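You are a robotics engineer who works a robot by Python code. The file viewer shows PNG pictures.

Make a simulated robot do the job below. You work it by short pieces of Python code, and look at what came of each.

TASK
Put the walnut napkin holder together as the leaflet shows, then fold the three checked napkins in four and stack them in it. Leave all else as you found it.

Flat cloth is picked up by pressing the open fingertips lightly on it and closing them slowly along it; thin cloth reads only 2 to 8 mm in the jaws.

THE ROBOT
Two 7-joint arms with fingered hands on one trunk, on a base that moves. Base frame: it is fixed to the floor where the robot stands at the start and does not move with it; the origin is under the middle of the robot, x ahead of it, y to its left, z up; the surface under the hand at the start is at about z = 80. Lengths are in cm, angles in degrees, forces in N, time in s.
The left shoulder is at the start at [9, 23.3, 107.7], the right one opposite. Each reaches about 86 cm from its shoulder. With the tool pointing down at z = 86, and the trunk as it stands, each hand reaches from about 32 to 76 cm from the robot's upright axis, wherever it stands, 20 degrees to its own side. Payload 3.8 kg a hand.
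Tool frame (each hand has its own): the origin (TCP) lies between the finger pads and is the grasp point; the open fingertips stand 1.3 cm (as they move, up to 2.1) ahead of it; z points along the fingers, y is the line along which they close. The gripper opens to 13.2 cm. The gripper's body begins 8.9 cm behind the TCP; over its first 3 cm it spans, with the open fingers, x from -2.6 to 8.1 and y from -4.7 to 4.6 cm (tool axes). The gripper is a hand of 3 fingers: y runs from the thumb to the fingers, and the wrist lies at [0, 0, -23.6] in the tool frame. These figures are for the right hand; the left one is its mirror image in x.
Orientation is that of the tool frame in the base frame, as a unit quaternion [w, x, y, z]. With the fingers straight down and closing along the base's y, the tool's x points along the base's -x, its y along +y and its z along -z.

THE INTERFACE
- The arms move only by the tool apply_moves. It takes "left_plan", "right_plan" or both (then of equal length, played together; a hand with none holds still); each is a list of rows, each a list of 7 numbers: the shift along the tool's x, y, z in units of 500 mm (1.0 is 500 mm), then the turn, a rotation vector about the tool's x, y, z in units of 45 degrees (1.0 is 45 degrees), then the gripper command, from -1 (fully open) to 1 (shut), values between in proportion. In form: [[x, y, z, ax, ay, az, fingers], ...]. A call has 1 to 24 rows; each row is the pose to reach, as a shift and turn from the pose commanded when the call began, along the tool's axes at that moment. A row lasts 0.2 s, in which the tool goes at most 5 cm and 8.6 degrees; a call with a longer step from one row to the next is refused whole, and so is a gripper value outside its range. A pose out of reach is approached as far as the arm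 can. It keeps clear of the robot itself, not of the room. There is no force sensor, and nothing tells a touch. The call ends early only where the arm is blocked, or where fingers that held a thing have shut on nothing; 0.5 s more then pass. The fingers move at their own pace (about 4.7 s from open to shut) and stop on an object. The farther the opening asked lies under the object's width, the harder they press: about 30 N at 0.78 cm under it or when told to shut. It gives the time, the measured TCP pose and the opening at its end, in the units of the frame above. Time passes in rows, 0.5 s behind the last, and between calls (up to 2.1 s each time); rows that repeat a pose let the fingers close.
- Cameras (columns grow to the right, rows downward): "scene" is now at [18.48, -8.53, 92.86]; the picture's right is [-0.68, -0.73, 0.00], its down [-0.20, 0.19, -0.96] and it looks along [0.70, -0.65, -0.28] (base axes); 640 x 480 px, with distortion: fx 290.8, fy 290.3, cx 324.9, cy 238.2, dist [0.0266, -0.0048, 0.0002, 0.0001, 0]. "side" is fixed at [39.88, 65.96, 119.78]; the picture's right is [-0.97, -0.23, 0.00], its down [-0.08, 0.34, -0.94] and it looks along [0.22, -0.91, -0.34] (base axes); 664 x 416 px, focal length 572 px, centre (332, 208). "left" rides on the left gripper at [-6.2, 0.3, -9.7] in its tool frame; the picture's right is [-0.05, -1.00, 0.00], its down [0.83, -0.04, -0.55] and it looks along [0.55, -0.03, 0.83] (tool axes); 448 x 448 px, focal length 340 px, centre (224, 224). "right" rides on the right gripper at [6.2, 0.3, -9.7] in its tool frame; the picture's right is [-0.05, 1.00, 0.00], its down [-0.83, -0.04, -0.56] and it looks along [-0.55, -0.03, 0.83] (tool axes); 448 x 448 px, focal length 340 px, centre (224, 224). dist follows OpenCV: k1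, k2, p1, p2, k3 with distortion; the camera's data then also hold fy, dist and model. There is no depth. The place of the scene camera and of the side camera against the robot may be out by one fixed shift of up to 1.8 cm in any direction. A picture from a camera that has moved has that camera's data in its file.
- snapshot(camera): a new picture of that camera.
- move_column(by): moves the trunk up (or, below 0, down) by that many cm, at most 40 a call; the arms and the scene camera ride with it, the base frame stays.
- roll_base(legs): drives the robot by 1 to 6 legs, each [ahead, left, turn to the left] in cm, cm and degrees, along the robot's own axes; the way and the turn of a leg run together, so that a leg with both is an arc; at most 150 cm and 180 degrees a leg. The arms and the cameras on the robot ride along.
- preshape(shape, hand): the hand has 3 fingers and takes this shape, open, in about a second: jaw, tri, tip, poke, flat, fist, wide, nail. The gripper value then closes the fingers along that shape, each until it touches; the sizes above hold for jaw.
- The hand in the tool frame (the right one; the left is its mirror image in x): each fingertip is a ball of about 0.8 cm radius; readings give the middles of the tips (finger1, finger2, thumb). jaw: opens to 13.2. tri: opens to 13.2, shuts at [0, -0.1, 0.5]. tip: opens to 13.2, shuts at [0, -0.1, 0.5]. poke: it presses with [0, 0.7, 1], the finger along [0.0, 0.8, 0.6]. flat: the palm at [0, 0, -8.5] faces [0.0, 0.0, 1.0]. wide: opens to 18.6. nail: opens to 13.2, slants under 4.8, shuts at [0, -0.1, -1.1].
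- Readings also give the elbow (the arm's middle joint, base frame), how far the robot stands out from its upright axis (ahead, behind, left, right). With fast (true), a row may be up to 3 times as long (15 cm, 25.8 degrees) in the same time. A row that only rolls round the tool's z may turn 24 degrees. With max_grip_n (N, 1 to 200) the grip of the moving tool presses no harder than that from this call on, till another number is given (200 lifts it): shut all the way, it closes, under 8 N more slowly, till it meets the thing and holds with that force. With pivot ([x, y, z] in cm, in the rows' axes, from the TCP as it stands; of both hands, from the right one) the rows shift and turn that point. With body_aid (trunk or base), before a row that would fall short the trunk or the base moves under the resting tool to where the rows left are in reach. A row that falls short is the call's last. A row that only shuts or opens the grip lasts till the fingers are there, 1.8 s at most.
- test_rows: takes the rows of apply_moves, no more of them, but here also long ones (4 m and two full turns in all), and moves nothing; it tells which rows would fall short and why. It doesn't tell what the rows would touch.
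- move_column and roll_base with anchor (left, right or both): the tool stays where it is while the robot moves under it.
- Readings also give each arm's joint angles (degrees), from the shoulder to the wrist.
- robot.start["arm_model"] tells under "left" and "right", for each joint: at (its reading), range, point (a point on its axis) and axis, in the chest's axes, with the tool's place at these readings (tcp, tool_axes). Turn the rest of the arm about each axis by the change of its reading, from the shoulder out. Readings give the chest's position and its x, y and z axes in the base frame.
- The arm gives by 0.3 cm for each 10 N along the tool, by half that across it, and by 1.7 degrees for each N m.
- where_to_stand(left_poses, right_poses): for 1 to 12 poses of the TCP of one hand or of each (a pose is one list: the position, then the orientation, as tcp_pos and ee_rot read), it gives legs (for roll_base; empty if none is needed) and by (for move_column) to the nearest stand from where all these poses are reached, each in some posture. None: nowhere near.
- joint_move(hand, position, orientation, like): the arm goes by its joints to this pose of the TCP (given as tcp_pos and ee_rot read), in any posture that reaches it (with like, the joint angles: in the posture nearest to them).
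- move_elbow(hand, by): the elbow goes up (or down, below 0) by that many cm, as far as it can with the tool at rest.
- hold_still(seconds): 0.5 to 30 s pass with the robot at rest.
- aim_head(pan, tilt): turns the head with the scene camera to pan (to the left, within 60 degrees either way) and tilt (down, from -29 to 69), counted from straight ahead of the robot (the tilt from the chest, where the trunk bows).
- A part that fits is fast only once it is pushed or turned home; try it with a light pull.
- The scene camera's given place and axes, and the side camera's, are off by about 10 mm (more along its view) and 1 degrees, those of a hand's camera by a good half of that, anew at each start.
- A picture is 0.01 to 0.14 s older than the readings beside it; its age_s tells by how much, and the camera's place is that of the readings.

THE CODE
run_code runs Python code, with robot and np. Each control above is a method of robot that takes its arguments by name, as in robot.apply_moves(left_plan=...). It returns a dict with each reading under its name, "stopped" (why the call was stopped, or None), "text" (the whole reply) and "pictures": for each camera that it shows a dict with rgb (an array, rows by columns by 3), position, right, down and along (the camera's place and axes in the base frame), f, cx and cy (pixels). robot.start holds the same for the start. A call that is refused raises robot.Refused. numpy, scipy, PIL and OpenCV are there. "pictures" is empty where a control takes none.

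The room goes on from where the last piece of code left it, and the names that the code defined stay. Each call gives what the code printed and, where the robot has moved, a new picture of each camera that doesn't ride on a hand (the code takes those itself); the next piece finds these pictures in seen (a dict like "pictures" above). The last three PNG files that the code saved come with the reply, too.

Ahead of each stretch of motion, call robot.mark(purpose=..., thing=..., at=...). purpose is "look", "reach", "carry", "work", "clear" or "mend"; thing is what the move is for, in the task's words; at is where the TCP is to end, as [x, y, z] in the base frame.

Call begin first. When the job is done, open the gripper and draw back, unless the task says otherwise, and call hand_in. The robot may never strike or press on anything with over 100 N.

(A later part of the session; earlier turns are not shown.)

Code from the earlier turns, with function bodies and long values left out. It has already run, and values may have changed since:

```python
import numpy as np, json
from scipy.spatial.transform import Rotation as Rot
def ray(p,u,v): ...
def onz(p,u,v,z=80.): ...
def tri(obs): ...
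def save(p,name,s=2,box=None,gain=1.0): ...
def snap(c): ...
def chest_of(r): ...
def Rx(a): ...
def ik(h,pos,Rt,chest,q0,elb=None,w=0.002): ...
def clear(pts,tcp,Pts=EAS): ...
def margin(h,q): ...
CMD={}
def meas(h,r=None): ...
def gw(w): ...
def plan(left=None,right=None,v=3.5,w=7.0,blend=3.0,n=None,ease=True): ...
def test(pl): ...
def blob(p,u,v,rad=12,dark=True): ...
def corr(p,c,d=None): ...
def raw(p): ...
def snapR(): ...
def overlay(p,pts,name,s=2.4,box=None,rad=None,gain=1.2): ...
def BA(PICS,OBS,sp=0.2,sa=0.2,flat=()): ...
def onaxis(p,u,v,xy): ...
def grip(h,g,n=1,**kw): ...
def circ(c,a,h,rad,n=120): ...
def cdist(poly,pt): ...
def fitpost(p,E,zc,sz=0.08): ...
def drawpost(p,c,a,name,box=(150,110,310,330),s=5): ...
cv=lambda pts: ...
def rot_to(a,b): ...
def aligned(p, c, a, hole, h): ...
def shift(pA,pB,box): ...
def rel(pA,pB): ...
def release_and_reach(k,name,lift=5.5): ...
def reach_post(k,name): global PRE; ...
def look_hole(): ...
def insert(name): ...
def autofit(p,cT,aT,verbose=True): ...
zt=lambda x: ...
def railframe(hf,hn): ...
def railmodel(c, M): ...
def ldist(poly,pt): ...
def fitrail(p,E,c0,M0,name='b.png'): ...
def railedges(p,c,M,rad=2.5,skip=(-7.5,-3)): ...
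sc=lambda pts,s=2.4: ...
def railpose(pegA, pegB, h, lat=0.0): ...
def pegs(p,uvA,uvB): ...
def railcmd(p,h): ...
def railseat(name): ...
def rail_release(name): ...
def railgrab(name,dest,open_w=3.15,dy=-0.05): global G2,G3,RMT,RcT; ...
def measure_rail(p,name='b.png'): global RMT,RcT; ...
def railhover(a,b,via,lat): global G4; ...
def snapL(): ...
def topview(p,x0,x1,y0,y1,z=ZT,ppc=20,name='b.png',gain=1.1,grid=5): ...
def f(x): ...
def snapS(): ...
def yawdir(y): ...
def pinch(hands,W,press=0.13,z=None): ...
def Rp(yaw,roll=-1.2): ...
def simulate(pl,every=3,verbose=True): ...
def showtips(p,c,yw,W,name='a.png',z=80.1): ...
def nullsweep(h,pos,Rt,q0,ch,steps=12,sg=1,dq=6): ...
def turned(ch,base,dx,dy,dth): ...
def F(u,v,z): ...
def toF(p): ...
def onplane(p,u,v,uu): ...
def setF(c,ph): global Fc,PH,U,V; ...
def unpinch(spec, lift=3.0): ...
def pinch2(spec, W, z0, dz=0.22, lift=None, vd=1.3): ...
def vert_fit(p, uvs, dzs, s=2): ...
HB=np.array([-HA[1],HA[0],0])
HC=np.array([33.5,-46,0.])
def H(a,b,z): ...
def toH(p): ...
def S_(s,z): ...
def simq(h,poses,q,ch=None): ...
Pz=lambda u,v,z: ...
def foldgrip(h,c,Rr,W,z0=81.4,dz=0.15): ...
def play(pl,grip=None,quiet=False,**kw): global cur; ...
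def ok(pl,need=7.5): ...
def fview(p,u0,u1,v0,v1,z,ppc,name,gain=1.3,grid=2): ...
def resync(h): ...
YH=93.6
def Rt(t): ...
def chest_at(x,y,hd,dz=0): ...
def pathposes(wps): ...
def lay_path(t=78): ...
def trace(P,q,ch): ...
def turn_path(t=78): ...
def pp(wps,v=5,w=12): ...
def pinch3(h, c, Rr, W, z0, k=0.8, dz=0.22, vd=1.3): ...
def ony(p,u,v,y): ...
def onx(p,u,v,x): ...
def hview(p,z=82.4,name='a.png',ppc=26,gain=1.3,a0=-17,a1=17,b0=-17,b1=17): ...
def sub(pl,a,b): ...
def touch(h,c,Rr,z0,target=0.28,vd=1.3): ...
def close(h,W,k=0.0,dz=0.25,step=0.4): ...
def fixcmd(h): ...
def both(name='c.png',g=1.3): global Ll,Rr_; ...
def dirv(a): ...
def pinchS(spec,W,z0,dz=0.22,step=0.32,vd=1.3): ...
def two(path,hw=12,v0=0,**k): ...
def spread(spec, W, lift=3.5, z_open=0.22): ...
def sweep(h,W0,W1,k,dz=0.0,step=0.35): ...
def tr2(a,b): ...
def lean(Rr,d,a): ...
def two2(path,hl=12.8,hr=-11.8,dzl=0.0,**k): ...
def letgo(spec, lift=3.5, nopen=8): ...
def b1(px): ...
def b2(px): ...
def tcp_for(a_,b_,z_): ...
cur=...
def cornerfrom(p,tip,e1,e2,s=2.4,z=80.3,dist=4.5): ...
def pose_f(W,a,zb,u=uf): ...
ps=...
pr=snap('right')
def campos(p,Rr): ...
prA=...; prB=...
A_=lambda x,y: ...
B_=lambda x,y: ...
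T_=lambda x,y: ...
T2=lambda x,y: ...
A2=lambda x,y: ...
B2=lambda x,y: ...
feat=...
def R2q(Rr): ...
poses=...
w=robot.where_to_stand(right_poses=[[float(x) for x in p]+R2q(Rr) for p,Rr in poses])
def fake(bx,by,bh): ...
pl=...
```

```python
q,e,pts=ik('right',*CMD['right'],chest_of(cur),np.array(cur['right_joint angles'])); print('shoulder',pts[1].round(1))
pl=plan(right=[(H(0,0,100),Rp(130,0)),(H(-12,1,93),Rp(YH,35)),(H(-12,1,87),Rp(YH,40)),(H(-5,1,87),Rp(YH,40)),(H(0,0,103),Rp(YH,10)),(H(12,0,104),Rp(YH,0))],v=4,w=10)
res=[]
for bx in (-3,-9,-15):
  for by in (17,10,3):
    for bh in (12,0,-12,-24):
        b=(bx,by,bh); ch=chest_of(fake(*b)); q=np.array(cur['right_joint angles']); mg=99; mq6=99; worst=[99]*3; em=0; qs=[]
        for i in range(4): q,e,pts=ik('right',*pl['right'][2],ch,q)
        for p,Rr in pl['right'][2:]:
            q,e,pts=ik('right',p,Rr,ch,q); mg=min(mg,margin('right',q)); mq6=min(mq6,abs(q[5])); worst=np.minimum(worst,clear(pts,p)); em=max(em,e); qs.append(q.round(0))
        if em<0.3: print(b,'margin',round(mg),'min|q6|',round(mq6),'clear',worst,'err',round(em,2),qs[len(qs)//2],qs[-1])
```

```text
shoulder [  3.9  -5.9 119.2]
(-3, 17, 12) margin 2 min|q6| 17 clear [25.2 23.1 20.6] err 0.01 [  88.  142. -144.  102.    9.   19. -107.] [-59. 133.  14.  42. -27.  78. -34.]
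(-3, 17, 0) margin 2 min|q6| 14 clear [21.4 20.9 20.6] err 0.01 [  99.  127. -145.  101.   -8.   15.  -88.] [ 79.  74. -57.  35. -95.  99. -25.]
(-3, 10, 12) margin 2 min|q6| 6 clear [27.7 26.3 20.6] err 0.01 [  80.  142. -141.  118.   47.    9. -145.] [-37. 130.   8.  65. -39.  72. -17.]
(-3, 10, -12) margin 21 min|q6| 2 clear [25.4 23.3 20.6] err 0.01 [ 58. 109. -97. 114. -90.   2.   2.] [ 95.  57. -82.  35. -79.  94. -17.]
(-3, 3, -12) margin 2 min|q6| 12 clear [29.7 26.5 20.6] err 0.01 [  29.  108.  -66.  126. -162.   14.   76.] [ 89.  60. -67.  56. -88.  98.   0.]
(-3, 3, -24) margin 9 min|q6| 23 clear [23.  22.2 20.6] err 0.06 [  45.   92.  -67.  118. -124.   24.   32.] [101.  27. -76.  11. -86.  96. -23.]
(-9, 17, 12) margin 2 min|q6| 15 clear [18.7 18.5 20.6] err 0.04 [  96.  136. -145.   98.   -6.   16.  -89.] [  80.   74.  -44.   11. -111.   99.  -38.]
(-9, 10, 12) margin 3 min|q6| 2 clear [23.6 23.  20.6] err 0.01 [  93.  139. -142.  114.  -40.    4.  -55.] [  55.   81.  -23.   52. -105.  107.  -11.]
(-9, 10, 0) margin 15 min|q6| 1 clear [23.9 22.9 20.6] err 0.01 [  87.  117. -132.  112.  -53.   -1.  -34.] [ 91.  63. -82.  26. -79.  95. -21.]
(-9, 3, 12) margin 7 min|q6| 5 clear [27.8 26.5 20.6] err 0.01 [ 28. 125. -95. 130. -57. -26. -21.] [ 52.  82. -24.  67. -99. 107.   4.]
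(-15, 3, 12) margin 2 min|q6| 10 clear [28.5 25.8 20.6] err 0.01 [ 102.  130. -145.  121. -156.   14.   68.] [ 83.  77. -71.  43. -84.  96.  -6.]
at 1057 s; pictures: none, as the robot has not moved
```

```python
R25=Rp(YH,25)
pl=plan(right=[(H(4,-0.5,96.5),Rp(150,4)),(H(-5,0.3,96),Rp(108,16)),(H(-9,0.5,91.3),R25)],v=2.8,w=7.5,blend=3); n=len(pl['right']); print(n)
if ok(pl,5.5):
    robot.mark(purpose='mend',thing='green napkin: front fold, to lay it again',at=[float(x) for x in H(-5,0.5,87)])
    r=play(pl,{'right':gw(5.5)})
    prC=snap('right'); save(prC,'a.png',2.4,None,1.4); print(toH(prC['position']),r['right_fingertips'])
```

```text
15
right end q [  57.  137. -116.  105.  -13.   23.  -72.] elbow [ -1. -34. 135.] wrist [ 15. -47. 113.] min clear [17.  16.6 21.3] margin 10 ik err 0.01
t=1061.3 right at [ 24.66 -46.16  91.73] err [ 0.17 -0.09  0.43] ang 0.15 w 5.53 q [58.9, 137.6, -115.6, 104.5, -17.6, 24.2, -68.3] elb [-1.22, -33.8, 134.8]
[-13.2  -5.9 100.4] [[1.21, 3.61, 0.52], [-1.2, 3.54, 0.49], [-0.04, -3.58, 0.4]]
at 1061 s; pictures: scene, side, a.png
```

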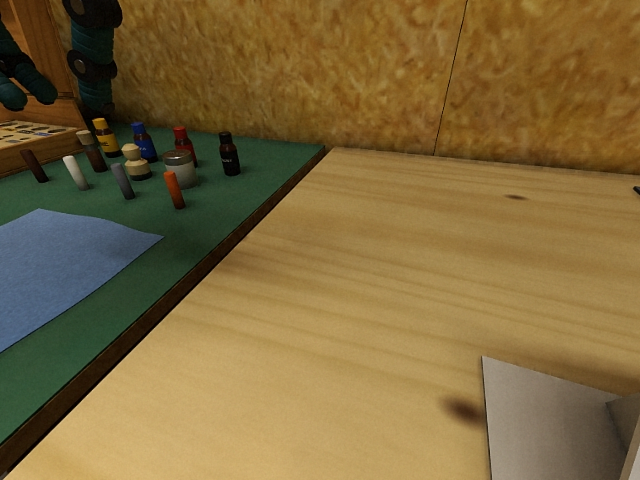

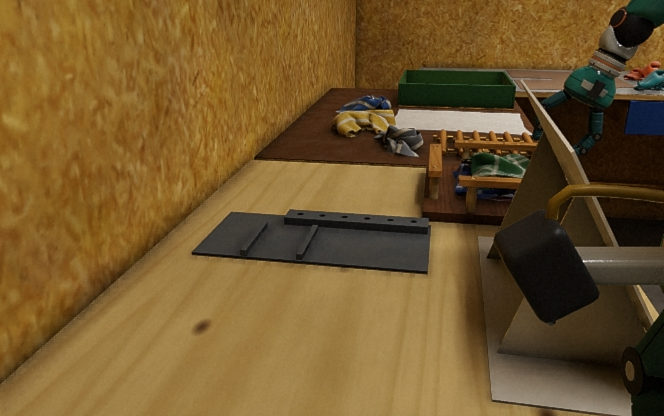

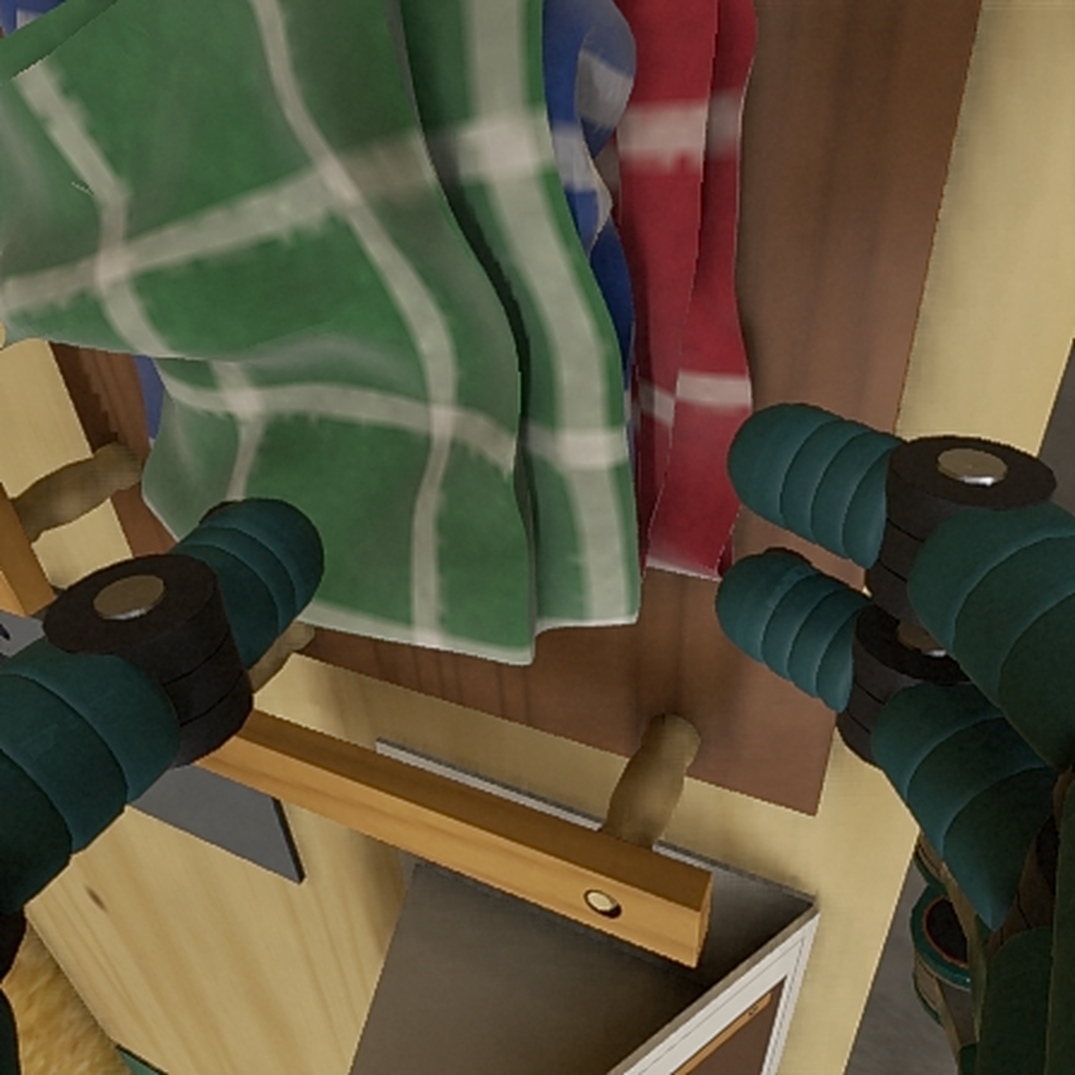

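```python
save(prC,'a.png',6,(170,0,330,200),1.5); save(pr,'b.png',6,(270,35,360,235),1.5)
C2=lambda x,y:(x/2.4,y/2.4)
feat={'g line3 x l1':[(pr,*T2(940,385)),(prC,*C2(515,148))],
'g line3 x l2':[(pr,*T2(948,668)),(prC,*C2(590,450))],
'g fold left end':[(pr,*T2(925,868)),(prC,*C2(636,620))],
'g nose at l2':[(pr,*T2(978,662)),(prC,*C2(625,448))],
'g nose at l1':[(pr,*T2(982,380)),(prC,*C2(548,140))],
'pleat at l2':[(pr,*T2(888,688)),(prC,*C2(513,458))],
'red left':[(pr,*T2(993,803)),(prC,*C2(718,578))],
'red l2':[(pr,*T2(1038,588)),(prC,*C2(748,392))]}
for k,v in feat.items():
    X,e=tri(v); print(k,toH(X),e)
# silhouette of the blue fold: rays in the a-z plane
for nm,px in [('blue nose right',(635,70)),('blue mid',(610,205)),('blue b0',(632,320)),('blue b2',(636,400)),('green b0',(600,320))]:
    print(nm,[toH(onz(prC,*C2(*px),z)) for z in (84,85,86,87)])
```

```text
g line3 x l1 [-6.4 -3.6 87.1] [0.07, 0.07]
g line3 x l2 [-7.4  2.2 86.3] [0.01, 0.01]
g fold left end [-7.9  8.  84.6] [0.04, 0.04]
g nose at l2 [-8.1  2.2 86. ] [0.04, 0.04]
g nose at l1 [-7.1 -3.8 87.2] [0.1, 0.1]
pleat at l2 [-6.   2.1 87.2] [0.01, 0.01]
red left [-9.7  7.1 83.3] [0.07, 0.07]
red l2 [-10.    1.8  83.3] [0.05, 0.05]
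blue nose right [array([-7.5, -4.6, 84. ]), array([-7.8, -4.7, 85. ]), array([-8.2, -4.7, 86. ]), array([-8.5, -4.8, 87. ])]
blue mid [array([-7. , -2.2, 84. ]), array([-7.4, -2.4, 85. ]), array([-7.7, -2.6, 86. ]), array([-8.1, -2.9, 87. ])]
blue b0 [array([-7.5,  0.1, 84. ]), array([-7.8, -0.2, 85. ]), array([-8.2, -0.6, 86. ]), array([-8.5, -1. , 87. ])]
blue b2 [array([-7.6,  2. , 84. ]), array([-8. ,  1.5, 85. ]), array([-8.3,  1. , 86. ]), array([-8.6,  0.6, 87. ])]
green b0 [array([-6.8,  0.2, 84. ]), array([-7.1, -0.2, 85. ]), array([-7.5, -0.5, 86. ]), array([-7.9, -0.9, 87. ])]
at 1061 s; pictures: a.png, b.png
```

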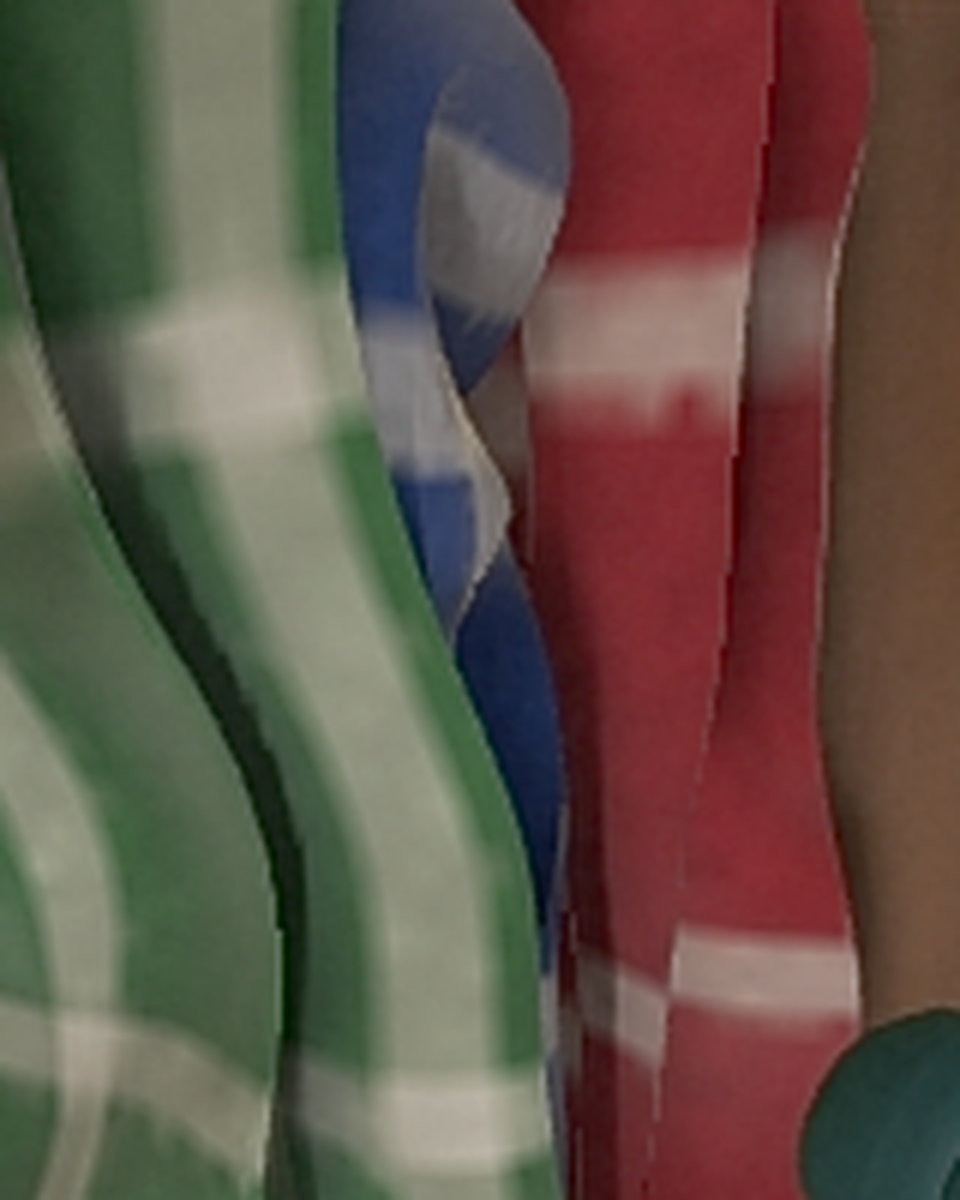

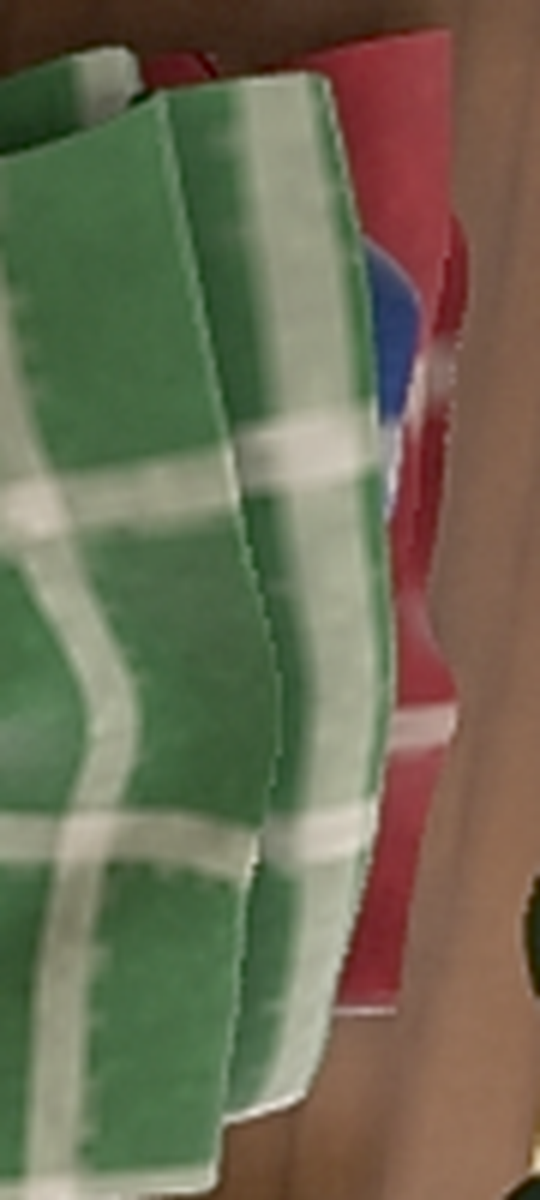

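```python
OFFH=np.array([0.17,-0.08,0.42]); R30=Rp(YH,30)
def tcp_for(a,b,z,W=5.5,Rr=None):
    Rr=R30 if Rr is None else Rr
    return (H(a,b,z)-Rr@np.array([0,(W+1.65)/2,0.5])-OFFH,Rr)
pm,Rm=meas('right'); overlay(prC,[pm+Rm@np.array(t) for t in cur['right_fingertips']],'c.png',2.0,None,0.8,1.3)
pl=plan(right=[tcp_for(-10.6,2.4,86.5),tcp_for(-9.7,2.8,84.65)],v=1.4,w=3,blend=0.8)
chk={'right':pl['right']+[tcp_for(-8.3,2.8,85.2),tcp_for(-6.4,2.8,87.2)]}
if ok(chk,5.5):
    r=play(pl); pm,Rm=meas('right'); print([toH(pm+Rm@np.array(t)) for t in cur['right_fingertips']])
    prD=snap('right'); save(prD,'a.png',2.4,None,1.5)
```

```text
right end q [  66.  132. -120.  107.  -14.   14.  -70.] elbow [  1. -35. 132.] wrist [ 18. -44. 109.] min clear [29.6 24.  18.8] margin 10 ik err 0.01
t=1063.4 right at [ 26.42 -43.58  86.82] err [ 0.11 -0.02  0.37] ang 0.21 w 5.53 q [75.7, 135.0, -132.3, 106.8, -13.8, 13.6, -76.6] elb [-1.62, -35.6, 130.9]
[array([-9.8,  1.6, 84.6]), array([-9.7,  4.1, 84.6]), array([-3.6,  2.9, 88.3])]
at 1063 s; pictures: scene, side, c.png, a.png
```

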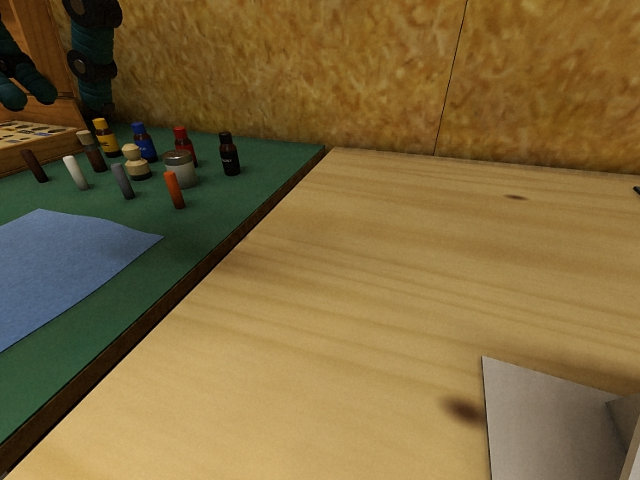

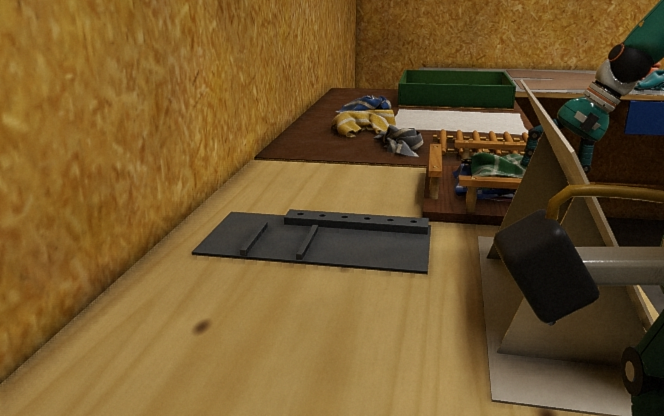

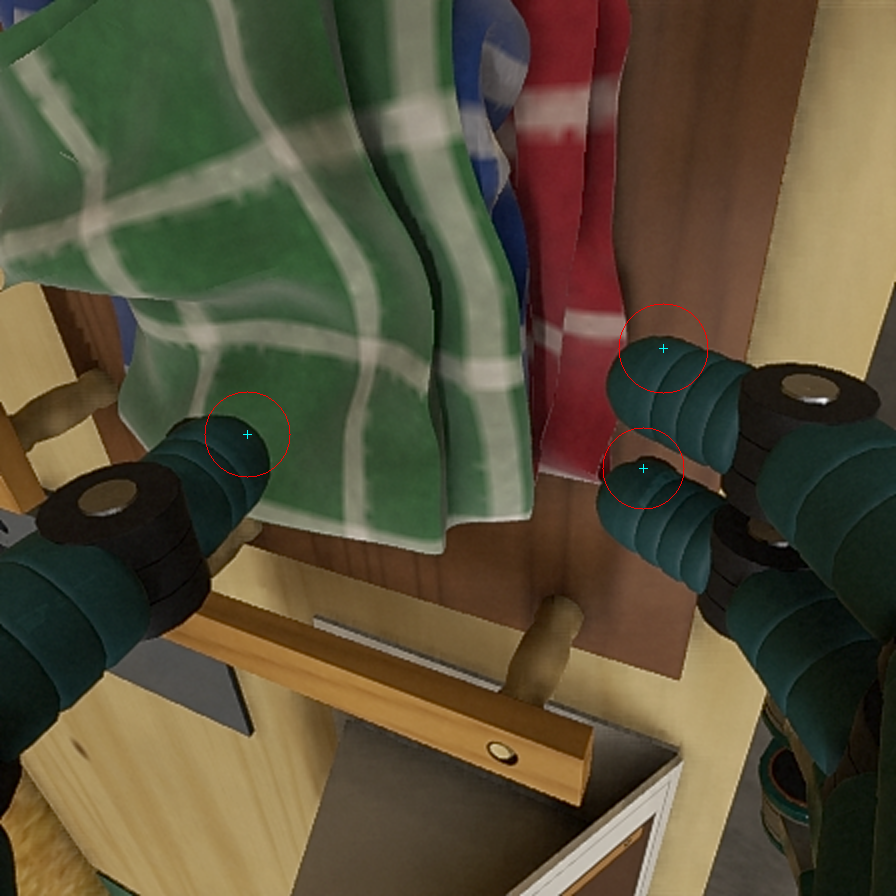

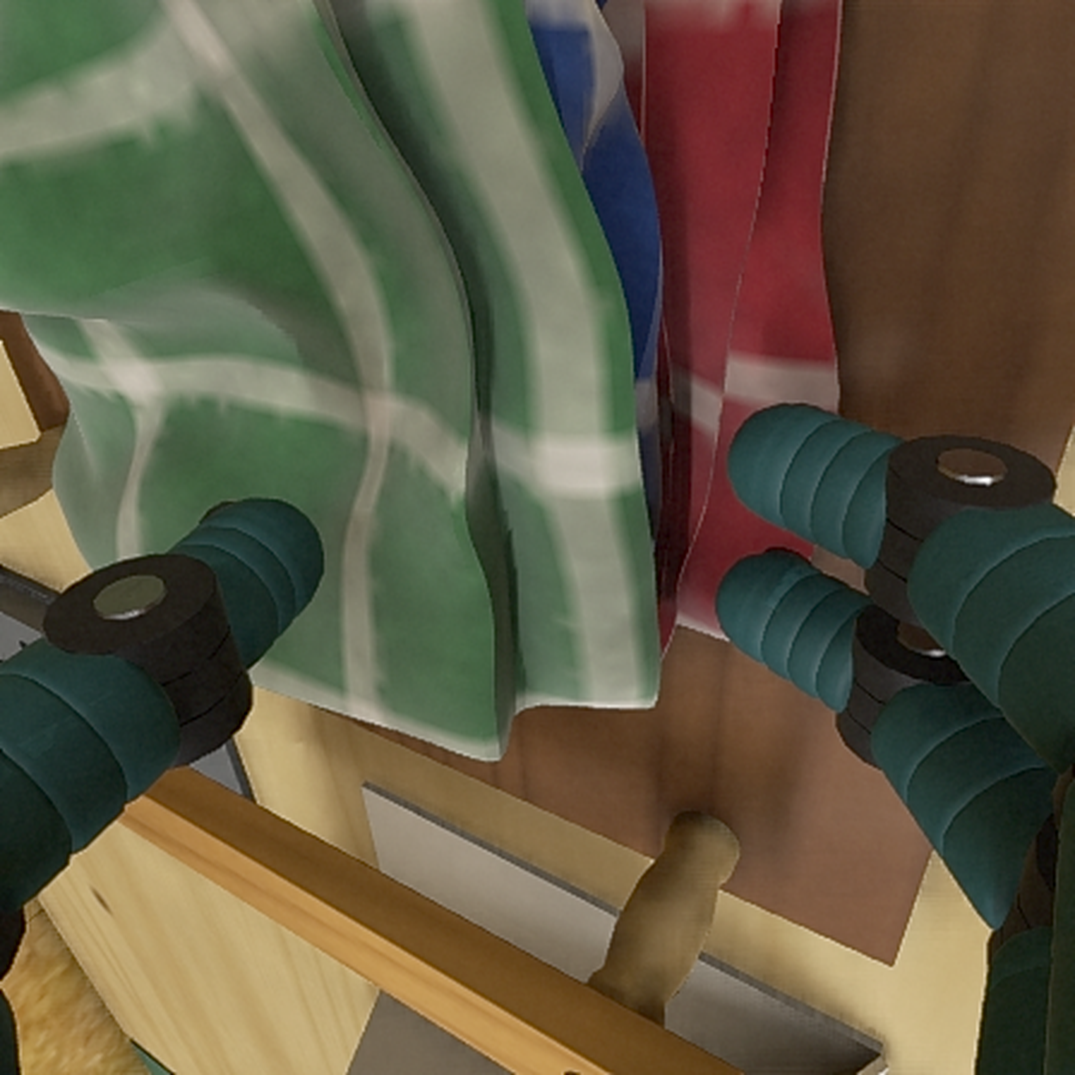

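```python
pl=plan(right=[tcp_for(-8.4,2.8,85.05),tcp_for(-7.1,2.7,85.9),tcp_for(-6.3,2.4,86.9)],v=0.6,blend=0.4); print(len(pl['right']))
r=play(pl); pm,Rm=meas('right'); print([toH(pm+Rm@np.array(t)) for t in cur['right_fingertips']])
prE=snap('right'); save(prE,'a.png',2.4,None,1.5)
pd=snap('side'); save(pd,'b.png',11,(440,135,545,215),1.8)
```

```text
9
t=1065.5 right at [ 29.81 -43.74  89.05] err [0.08 0.   0.35] ang 0.2 w 5.53 q [66.8, 131.9, -120.8, 105.7, -14.5, 15.1, -70.0] elb [0.79, -35.4, 132.18]
[array([-6.4,  1.3, 86.8]), array([-6.4,  3.7, 86.8]), array([-0.2,  2.5, 90.5])]
at 1066 s; pictures: scene, side, a.png, b.png
```

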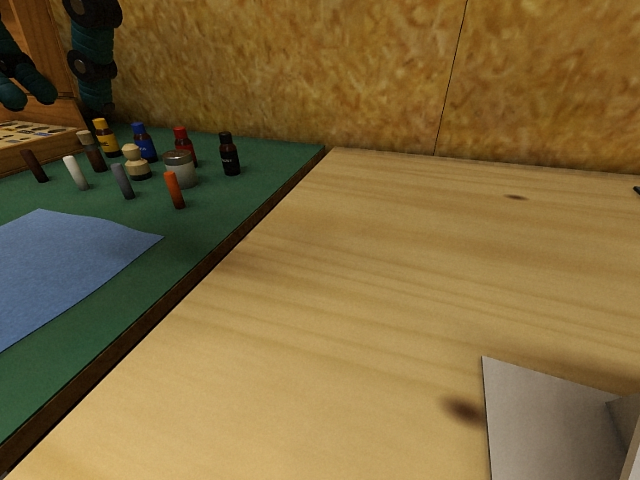

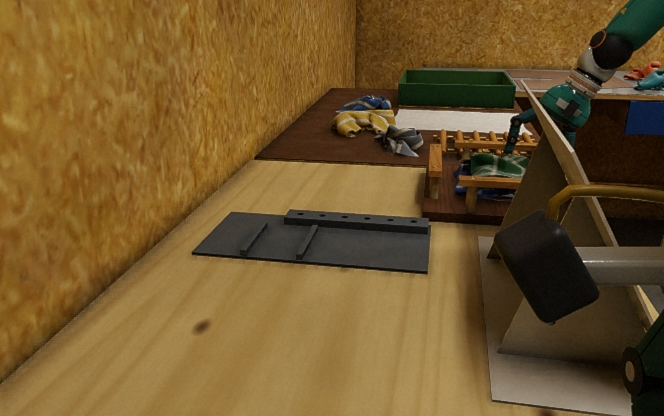

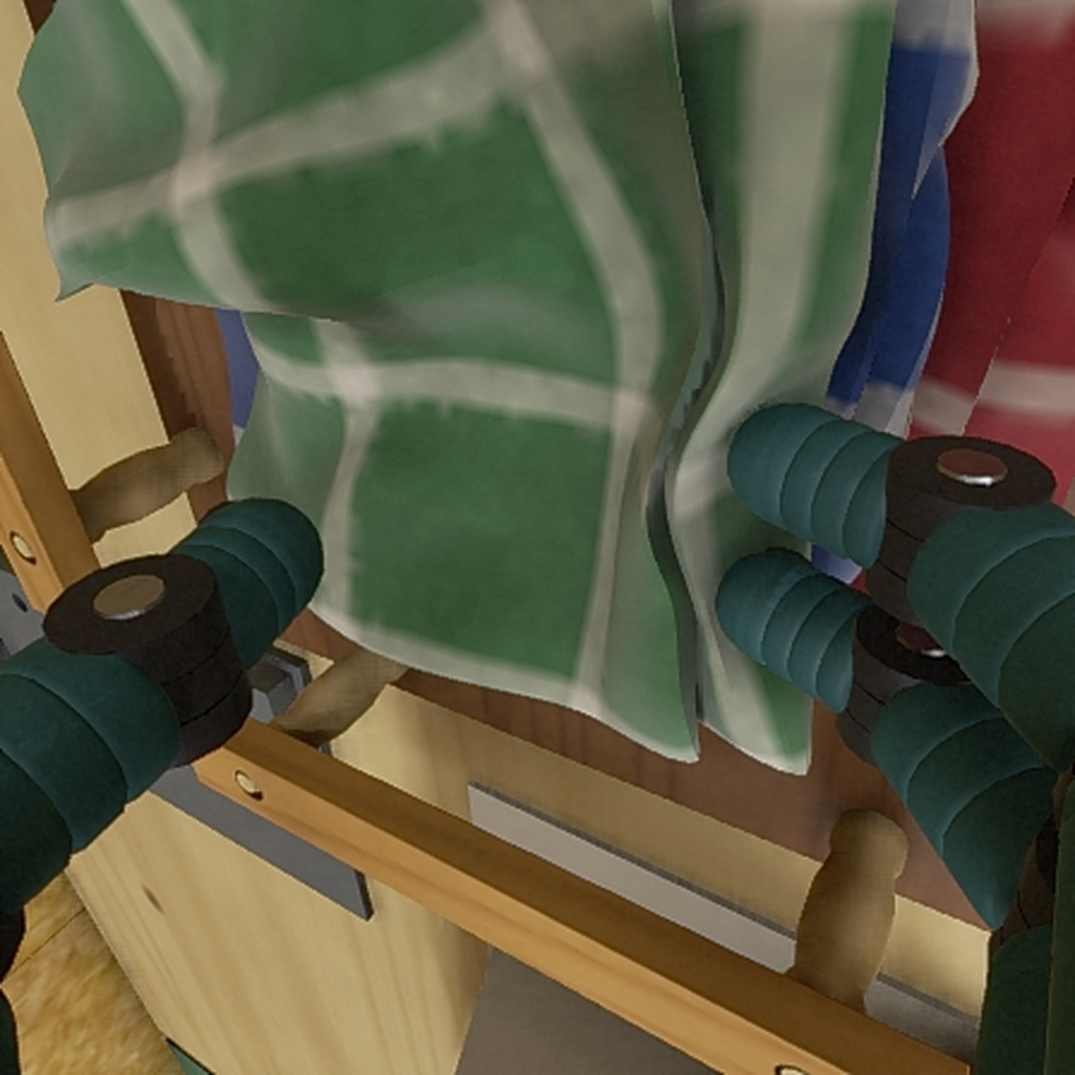

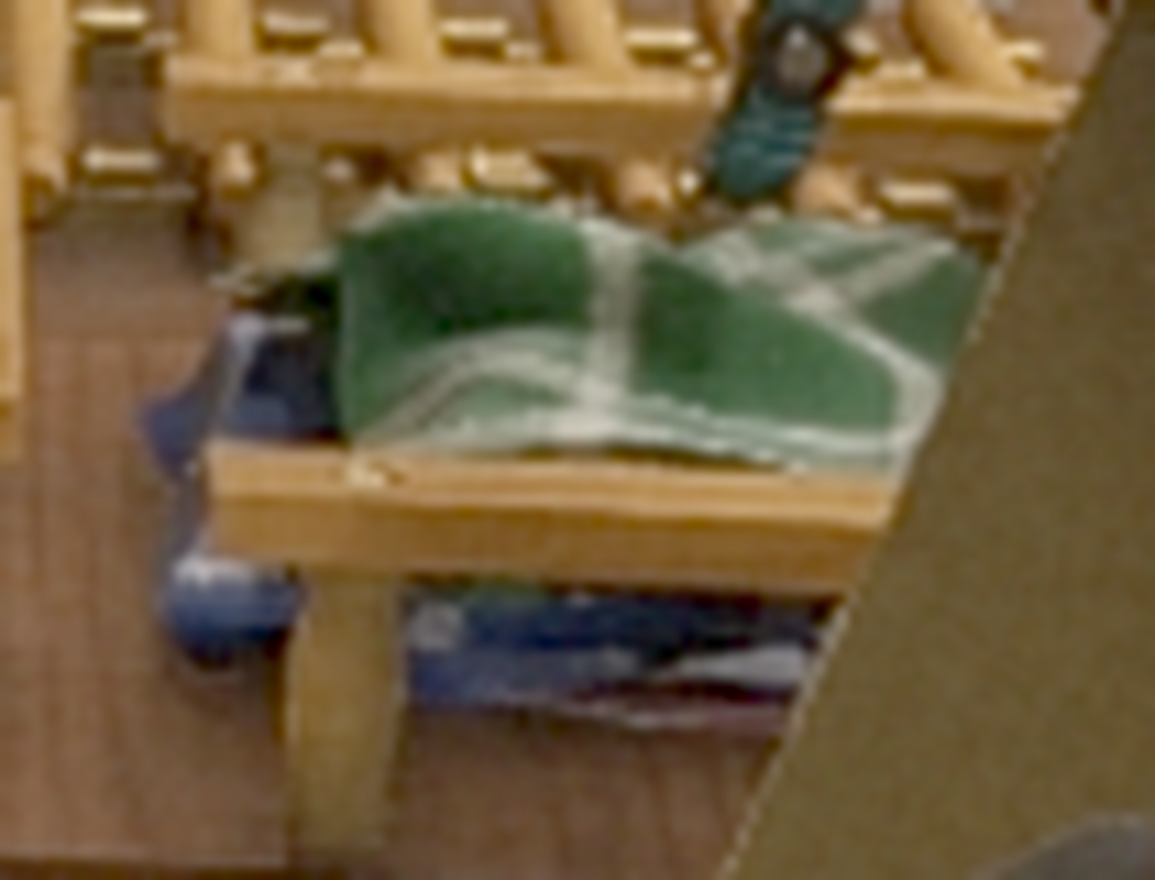

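```python
save(prE,'a.png',5,(220,100,420,340),1.6)
def onb(p,u,v,b):
    o,d=ray(p,u,v); t=(b-(o-HC)@HB)/(d@HB); return toH(o+d*t)
for nm,px in [('line3xl2',(695,492)),('line4xl2',(632,415)),('pleat x l2',(655,420)),('fold left end',(806,770)),('pleat left end',(697,760)),('near tip',(782,457)),('far tip',(765,600))]:
    print(nm,[onb(prE,*C2(*px),b) for b in ((1.7,2.2,2.7) if 'left' not in nm and 'tip' not in nm else ((7.5,8) if 'left' in nm else (1.3,1.8,3.7,4.2)))])
print('before: line3xl2',onb(prD,*C2(585,467),2.2),'line4xl2',onb(prD,*C2(378,412),2.0))
```

```text
line3xl2 [array([-5.7,  1.7, 88.5]), array([-5.4,  2.2, 87.7]), array([-5.1,  2.7, 86.9])]
line4xl2 [array([-4. ,  1.7, 86.7]), array([-3.5,  2.2, 85.8]), array([-3.1,  2.7, 84.8])]
pleat x l2 [array([-4.3,  1.7, 86.8]), array([-3.9,  2.2, 85.8]), array([-3.6,  2.7, 84.8])]
fold left end [array([-7.5,  7.5, 87.1]), array([-7.4,  8. , 86.7])]
pleat left end [array([-5.8,  7.5, 87.8]), array([-5.6,  8. , 87.4])]
near tip [array([-6.6,  1.3, 87.9]), array([-6.3,  1.8, 86.9]), array([-5.5,  3.7, 83.4]), array([-5.3,  4.2, 82.5])]
far tip [array([-7.2,  1.3, 90.8]), array([-7.1,  1.8, 90.2]), array([-6.6,  3.7, 87.7]), array([-6.4,  4.2, 87.1])]
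before: line3xl2 [-7.3  2.2 86.1] line4xl2 [-3.7  2.  86.2]
at 1066 s; pictures: a.png
```

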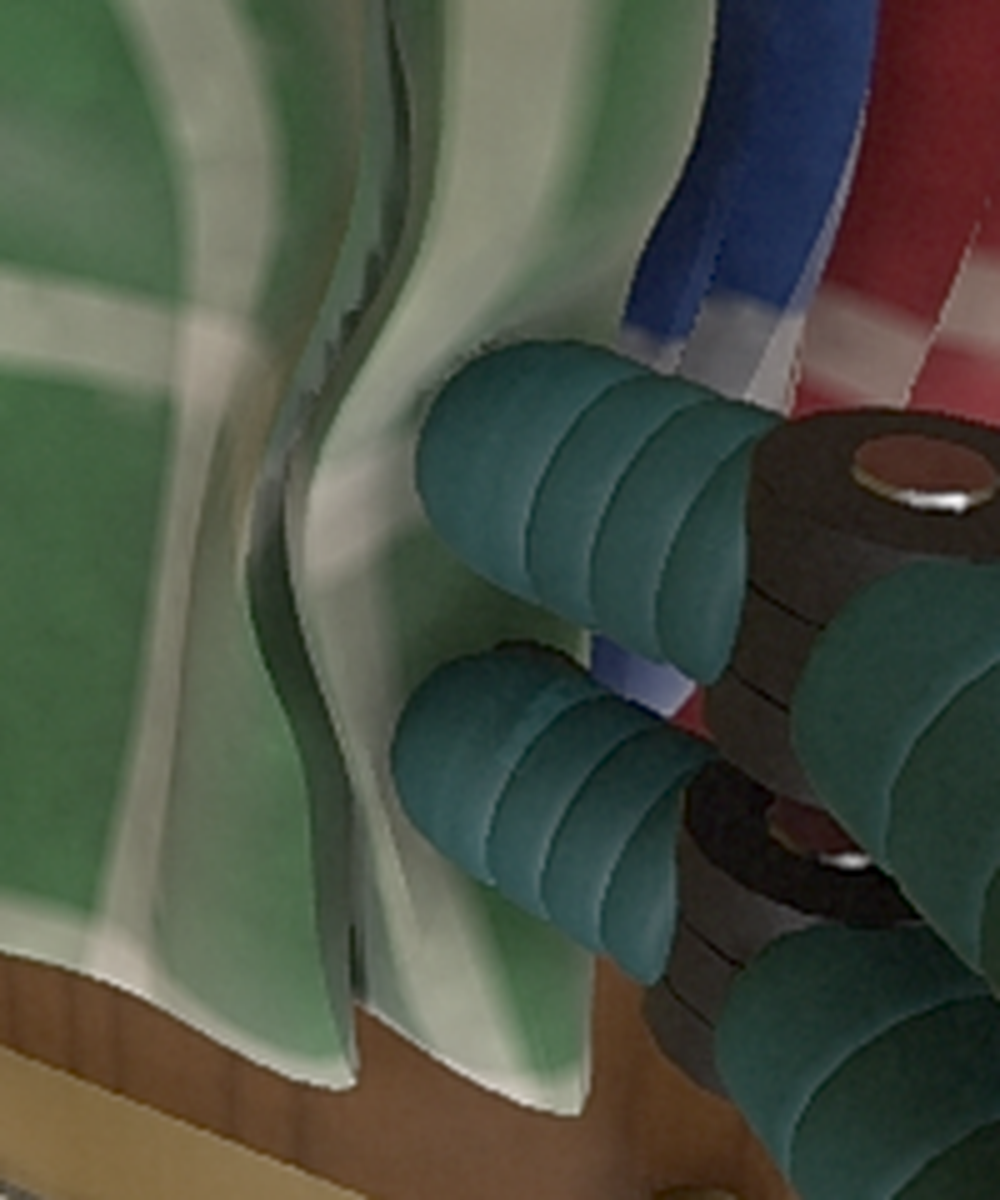

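```python
pl=plan(right=[tcp_for(-5.7,2.2,87.6),tcp_for(-7.0,1.9,87.3),tcp_for(-7.1,1.6,85.9)],v=0.6,blend=0.3); print(len(pl['right']))
r=play(pl); pm,Rm=meas('right'); print([toH(pm+Rm@np.array(t)) for t in cur['right_fingertips']])
prF=snap('right'); save(prF,'a.png',2.4,None,1.5); save(prF,'b.png',5,(220,100,420,340),1.6)
```

```text
8
t=1067.5 right at [ 29.11 -44.55  88.06] err [0.13 0.04 0.36] ang 0.22 w 5.53 q [71.6, 131.8, -126.3, 103.7, -13.2, 15.8, -73.2] elb [0.49, -35.72, 131.26]
[array([-7.1,  0.5, 85.8]), array([-7.1,  2.9, 85.9]), array([-1. ,  1.8, 89.5])]
at 1068 s; pictures: scene, side, a.png, b.png
```

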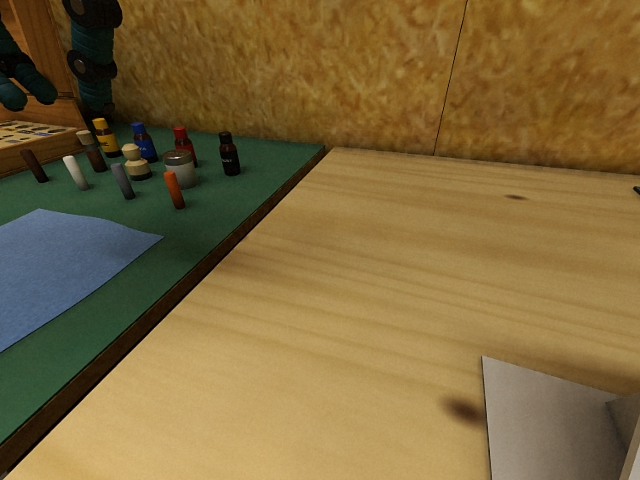

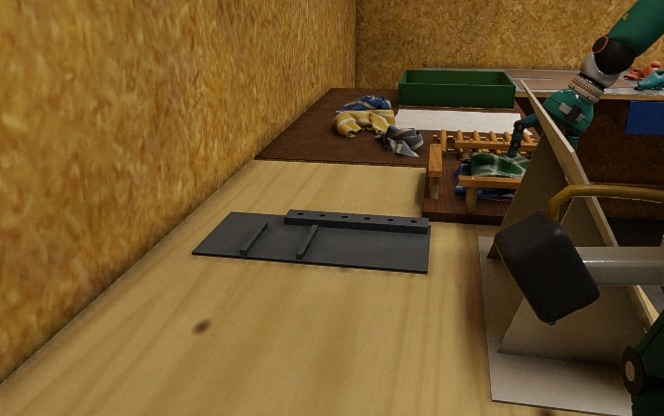

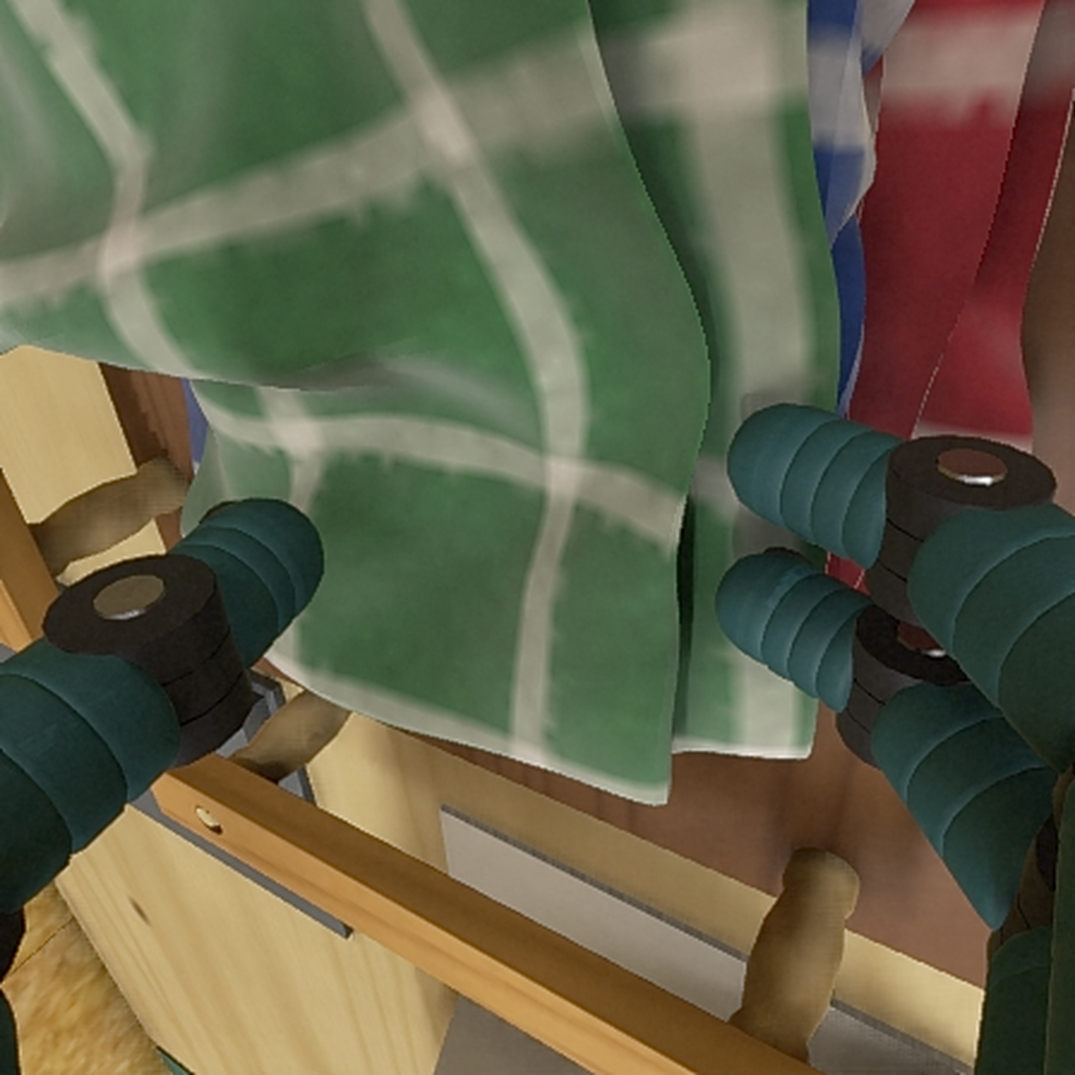

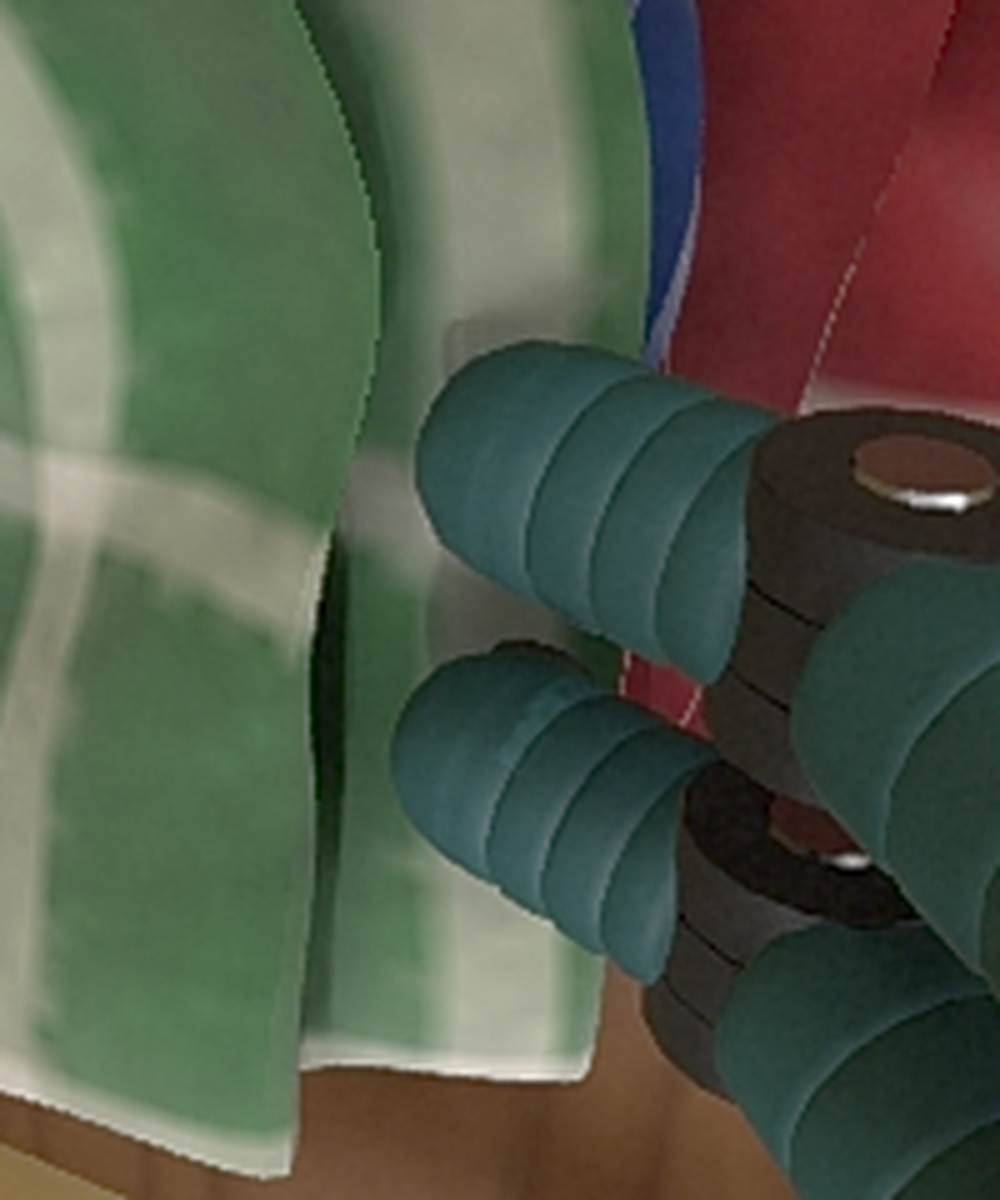

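```python
pl=plan(right=[tcp_for(-7.5,1.6,87.3),tcp_for(-9.9,1.6,87.3)],v=0.9,blend=0.6)
r=play(pl,quiet=True); prG=snap('right')
pl=plan(right=[tcp_for(-9.9,1.6,84.55)],v=0.9)
r=play(pl); pm,Rm=meas('right'); print([toH(pm+Rm@np.array(t)) for t in cur['right_fingertips']])
prH=snap('right'); save(prG,'a.png',2.4,None,1.5); save(prH,'b.png',2.4,None,1.5)
```

```text
t=1070.4 right at [ 26.32 -44.77  86.68] err [ 0.13 -0.    0.33] ang 0.31 w 5.53 q [78.0, 134.8, -134.3, 103.8, -13.0, 15.7, -78.1] elb [-1.61, -35.78, 130.4]
[array([-9.9,  0.5, 84.4]), array([-9.9,  2.9, 84.5]), array([-3.8,  1.7, 88.1])]
at 1070 s; pictures: scene, side, a.png, b.png
```

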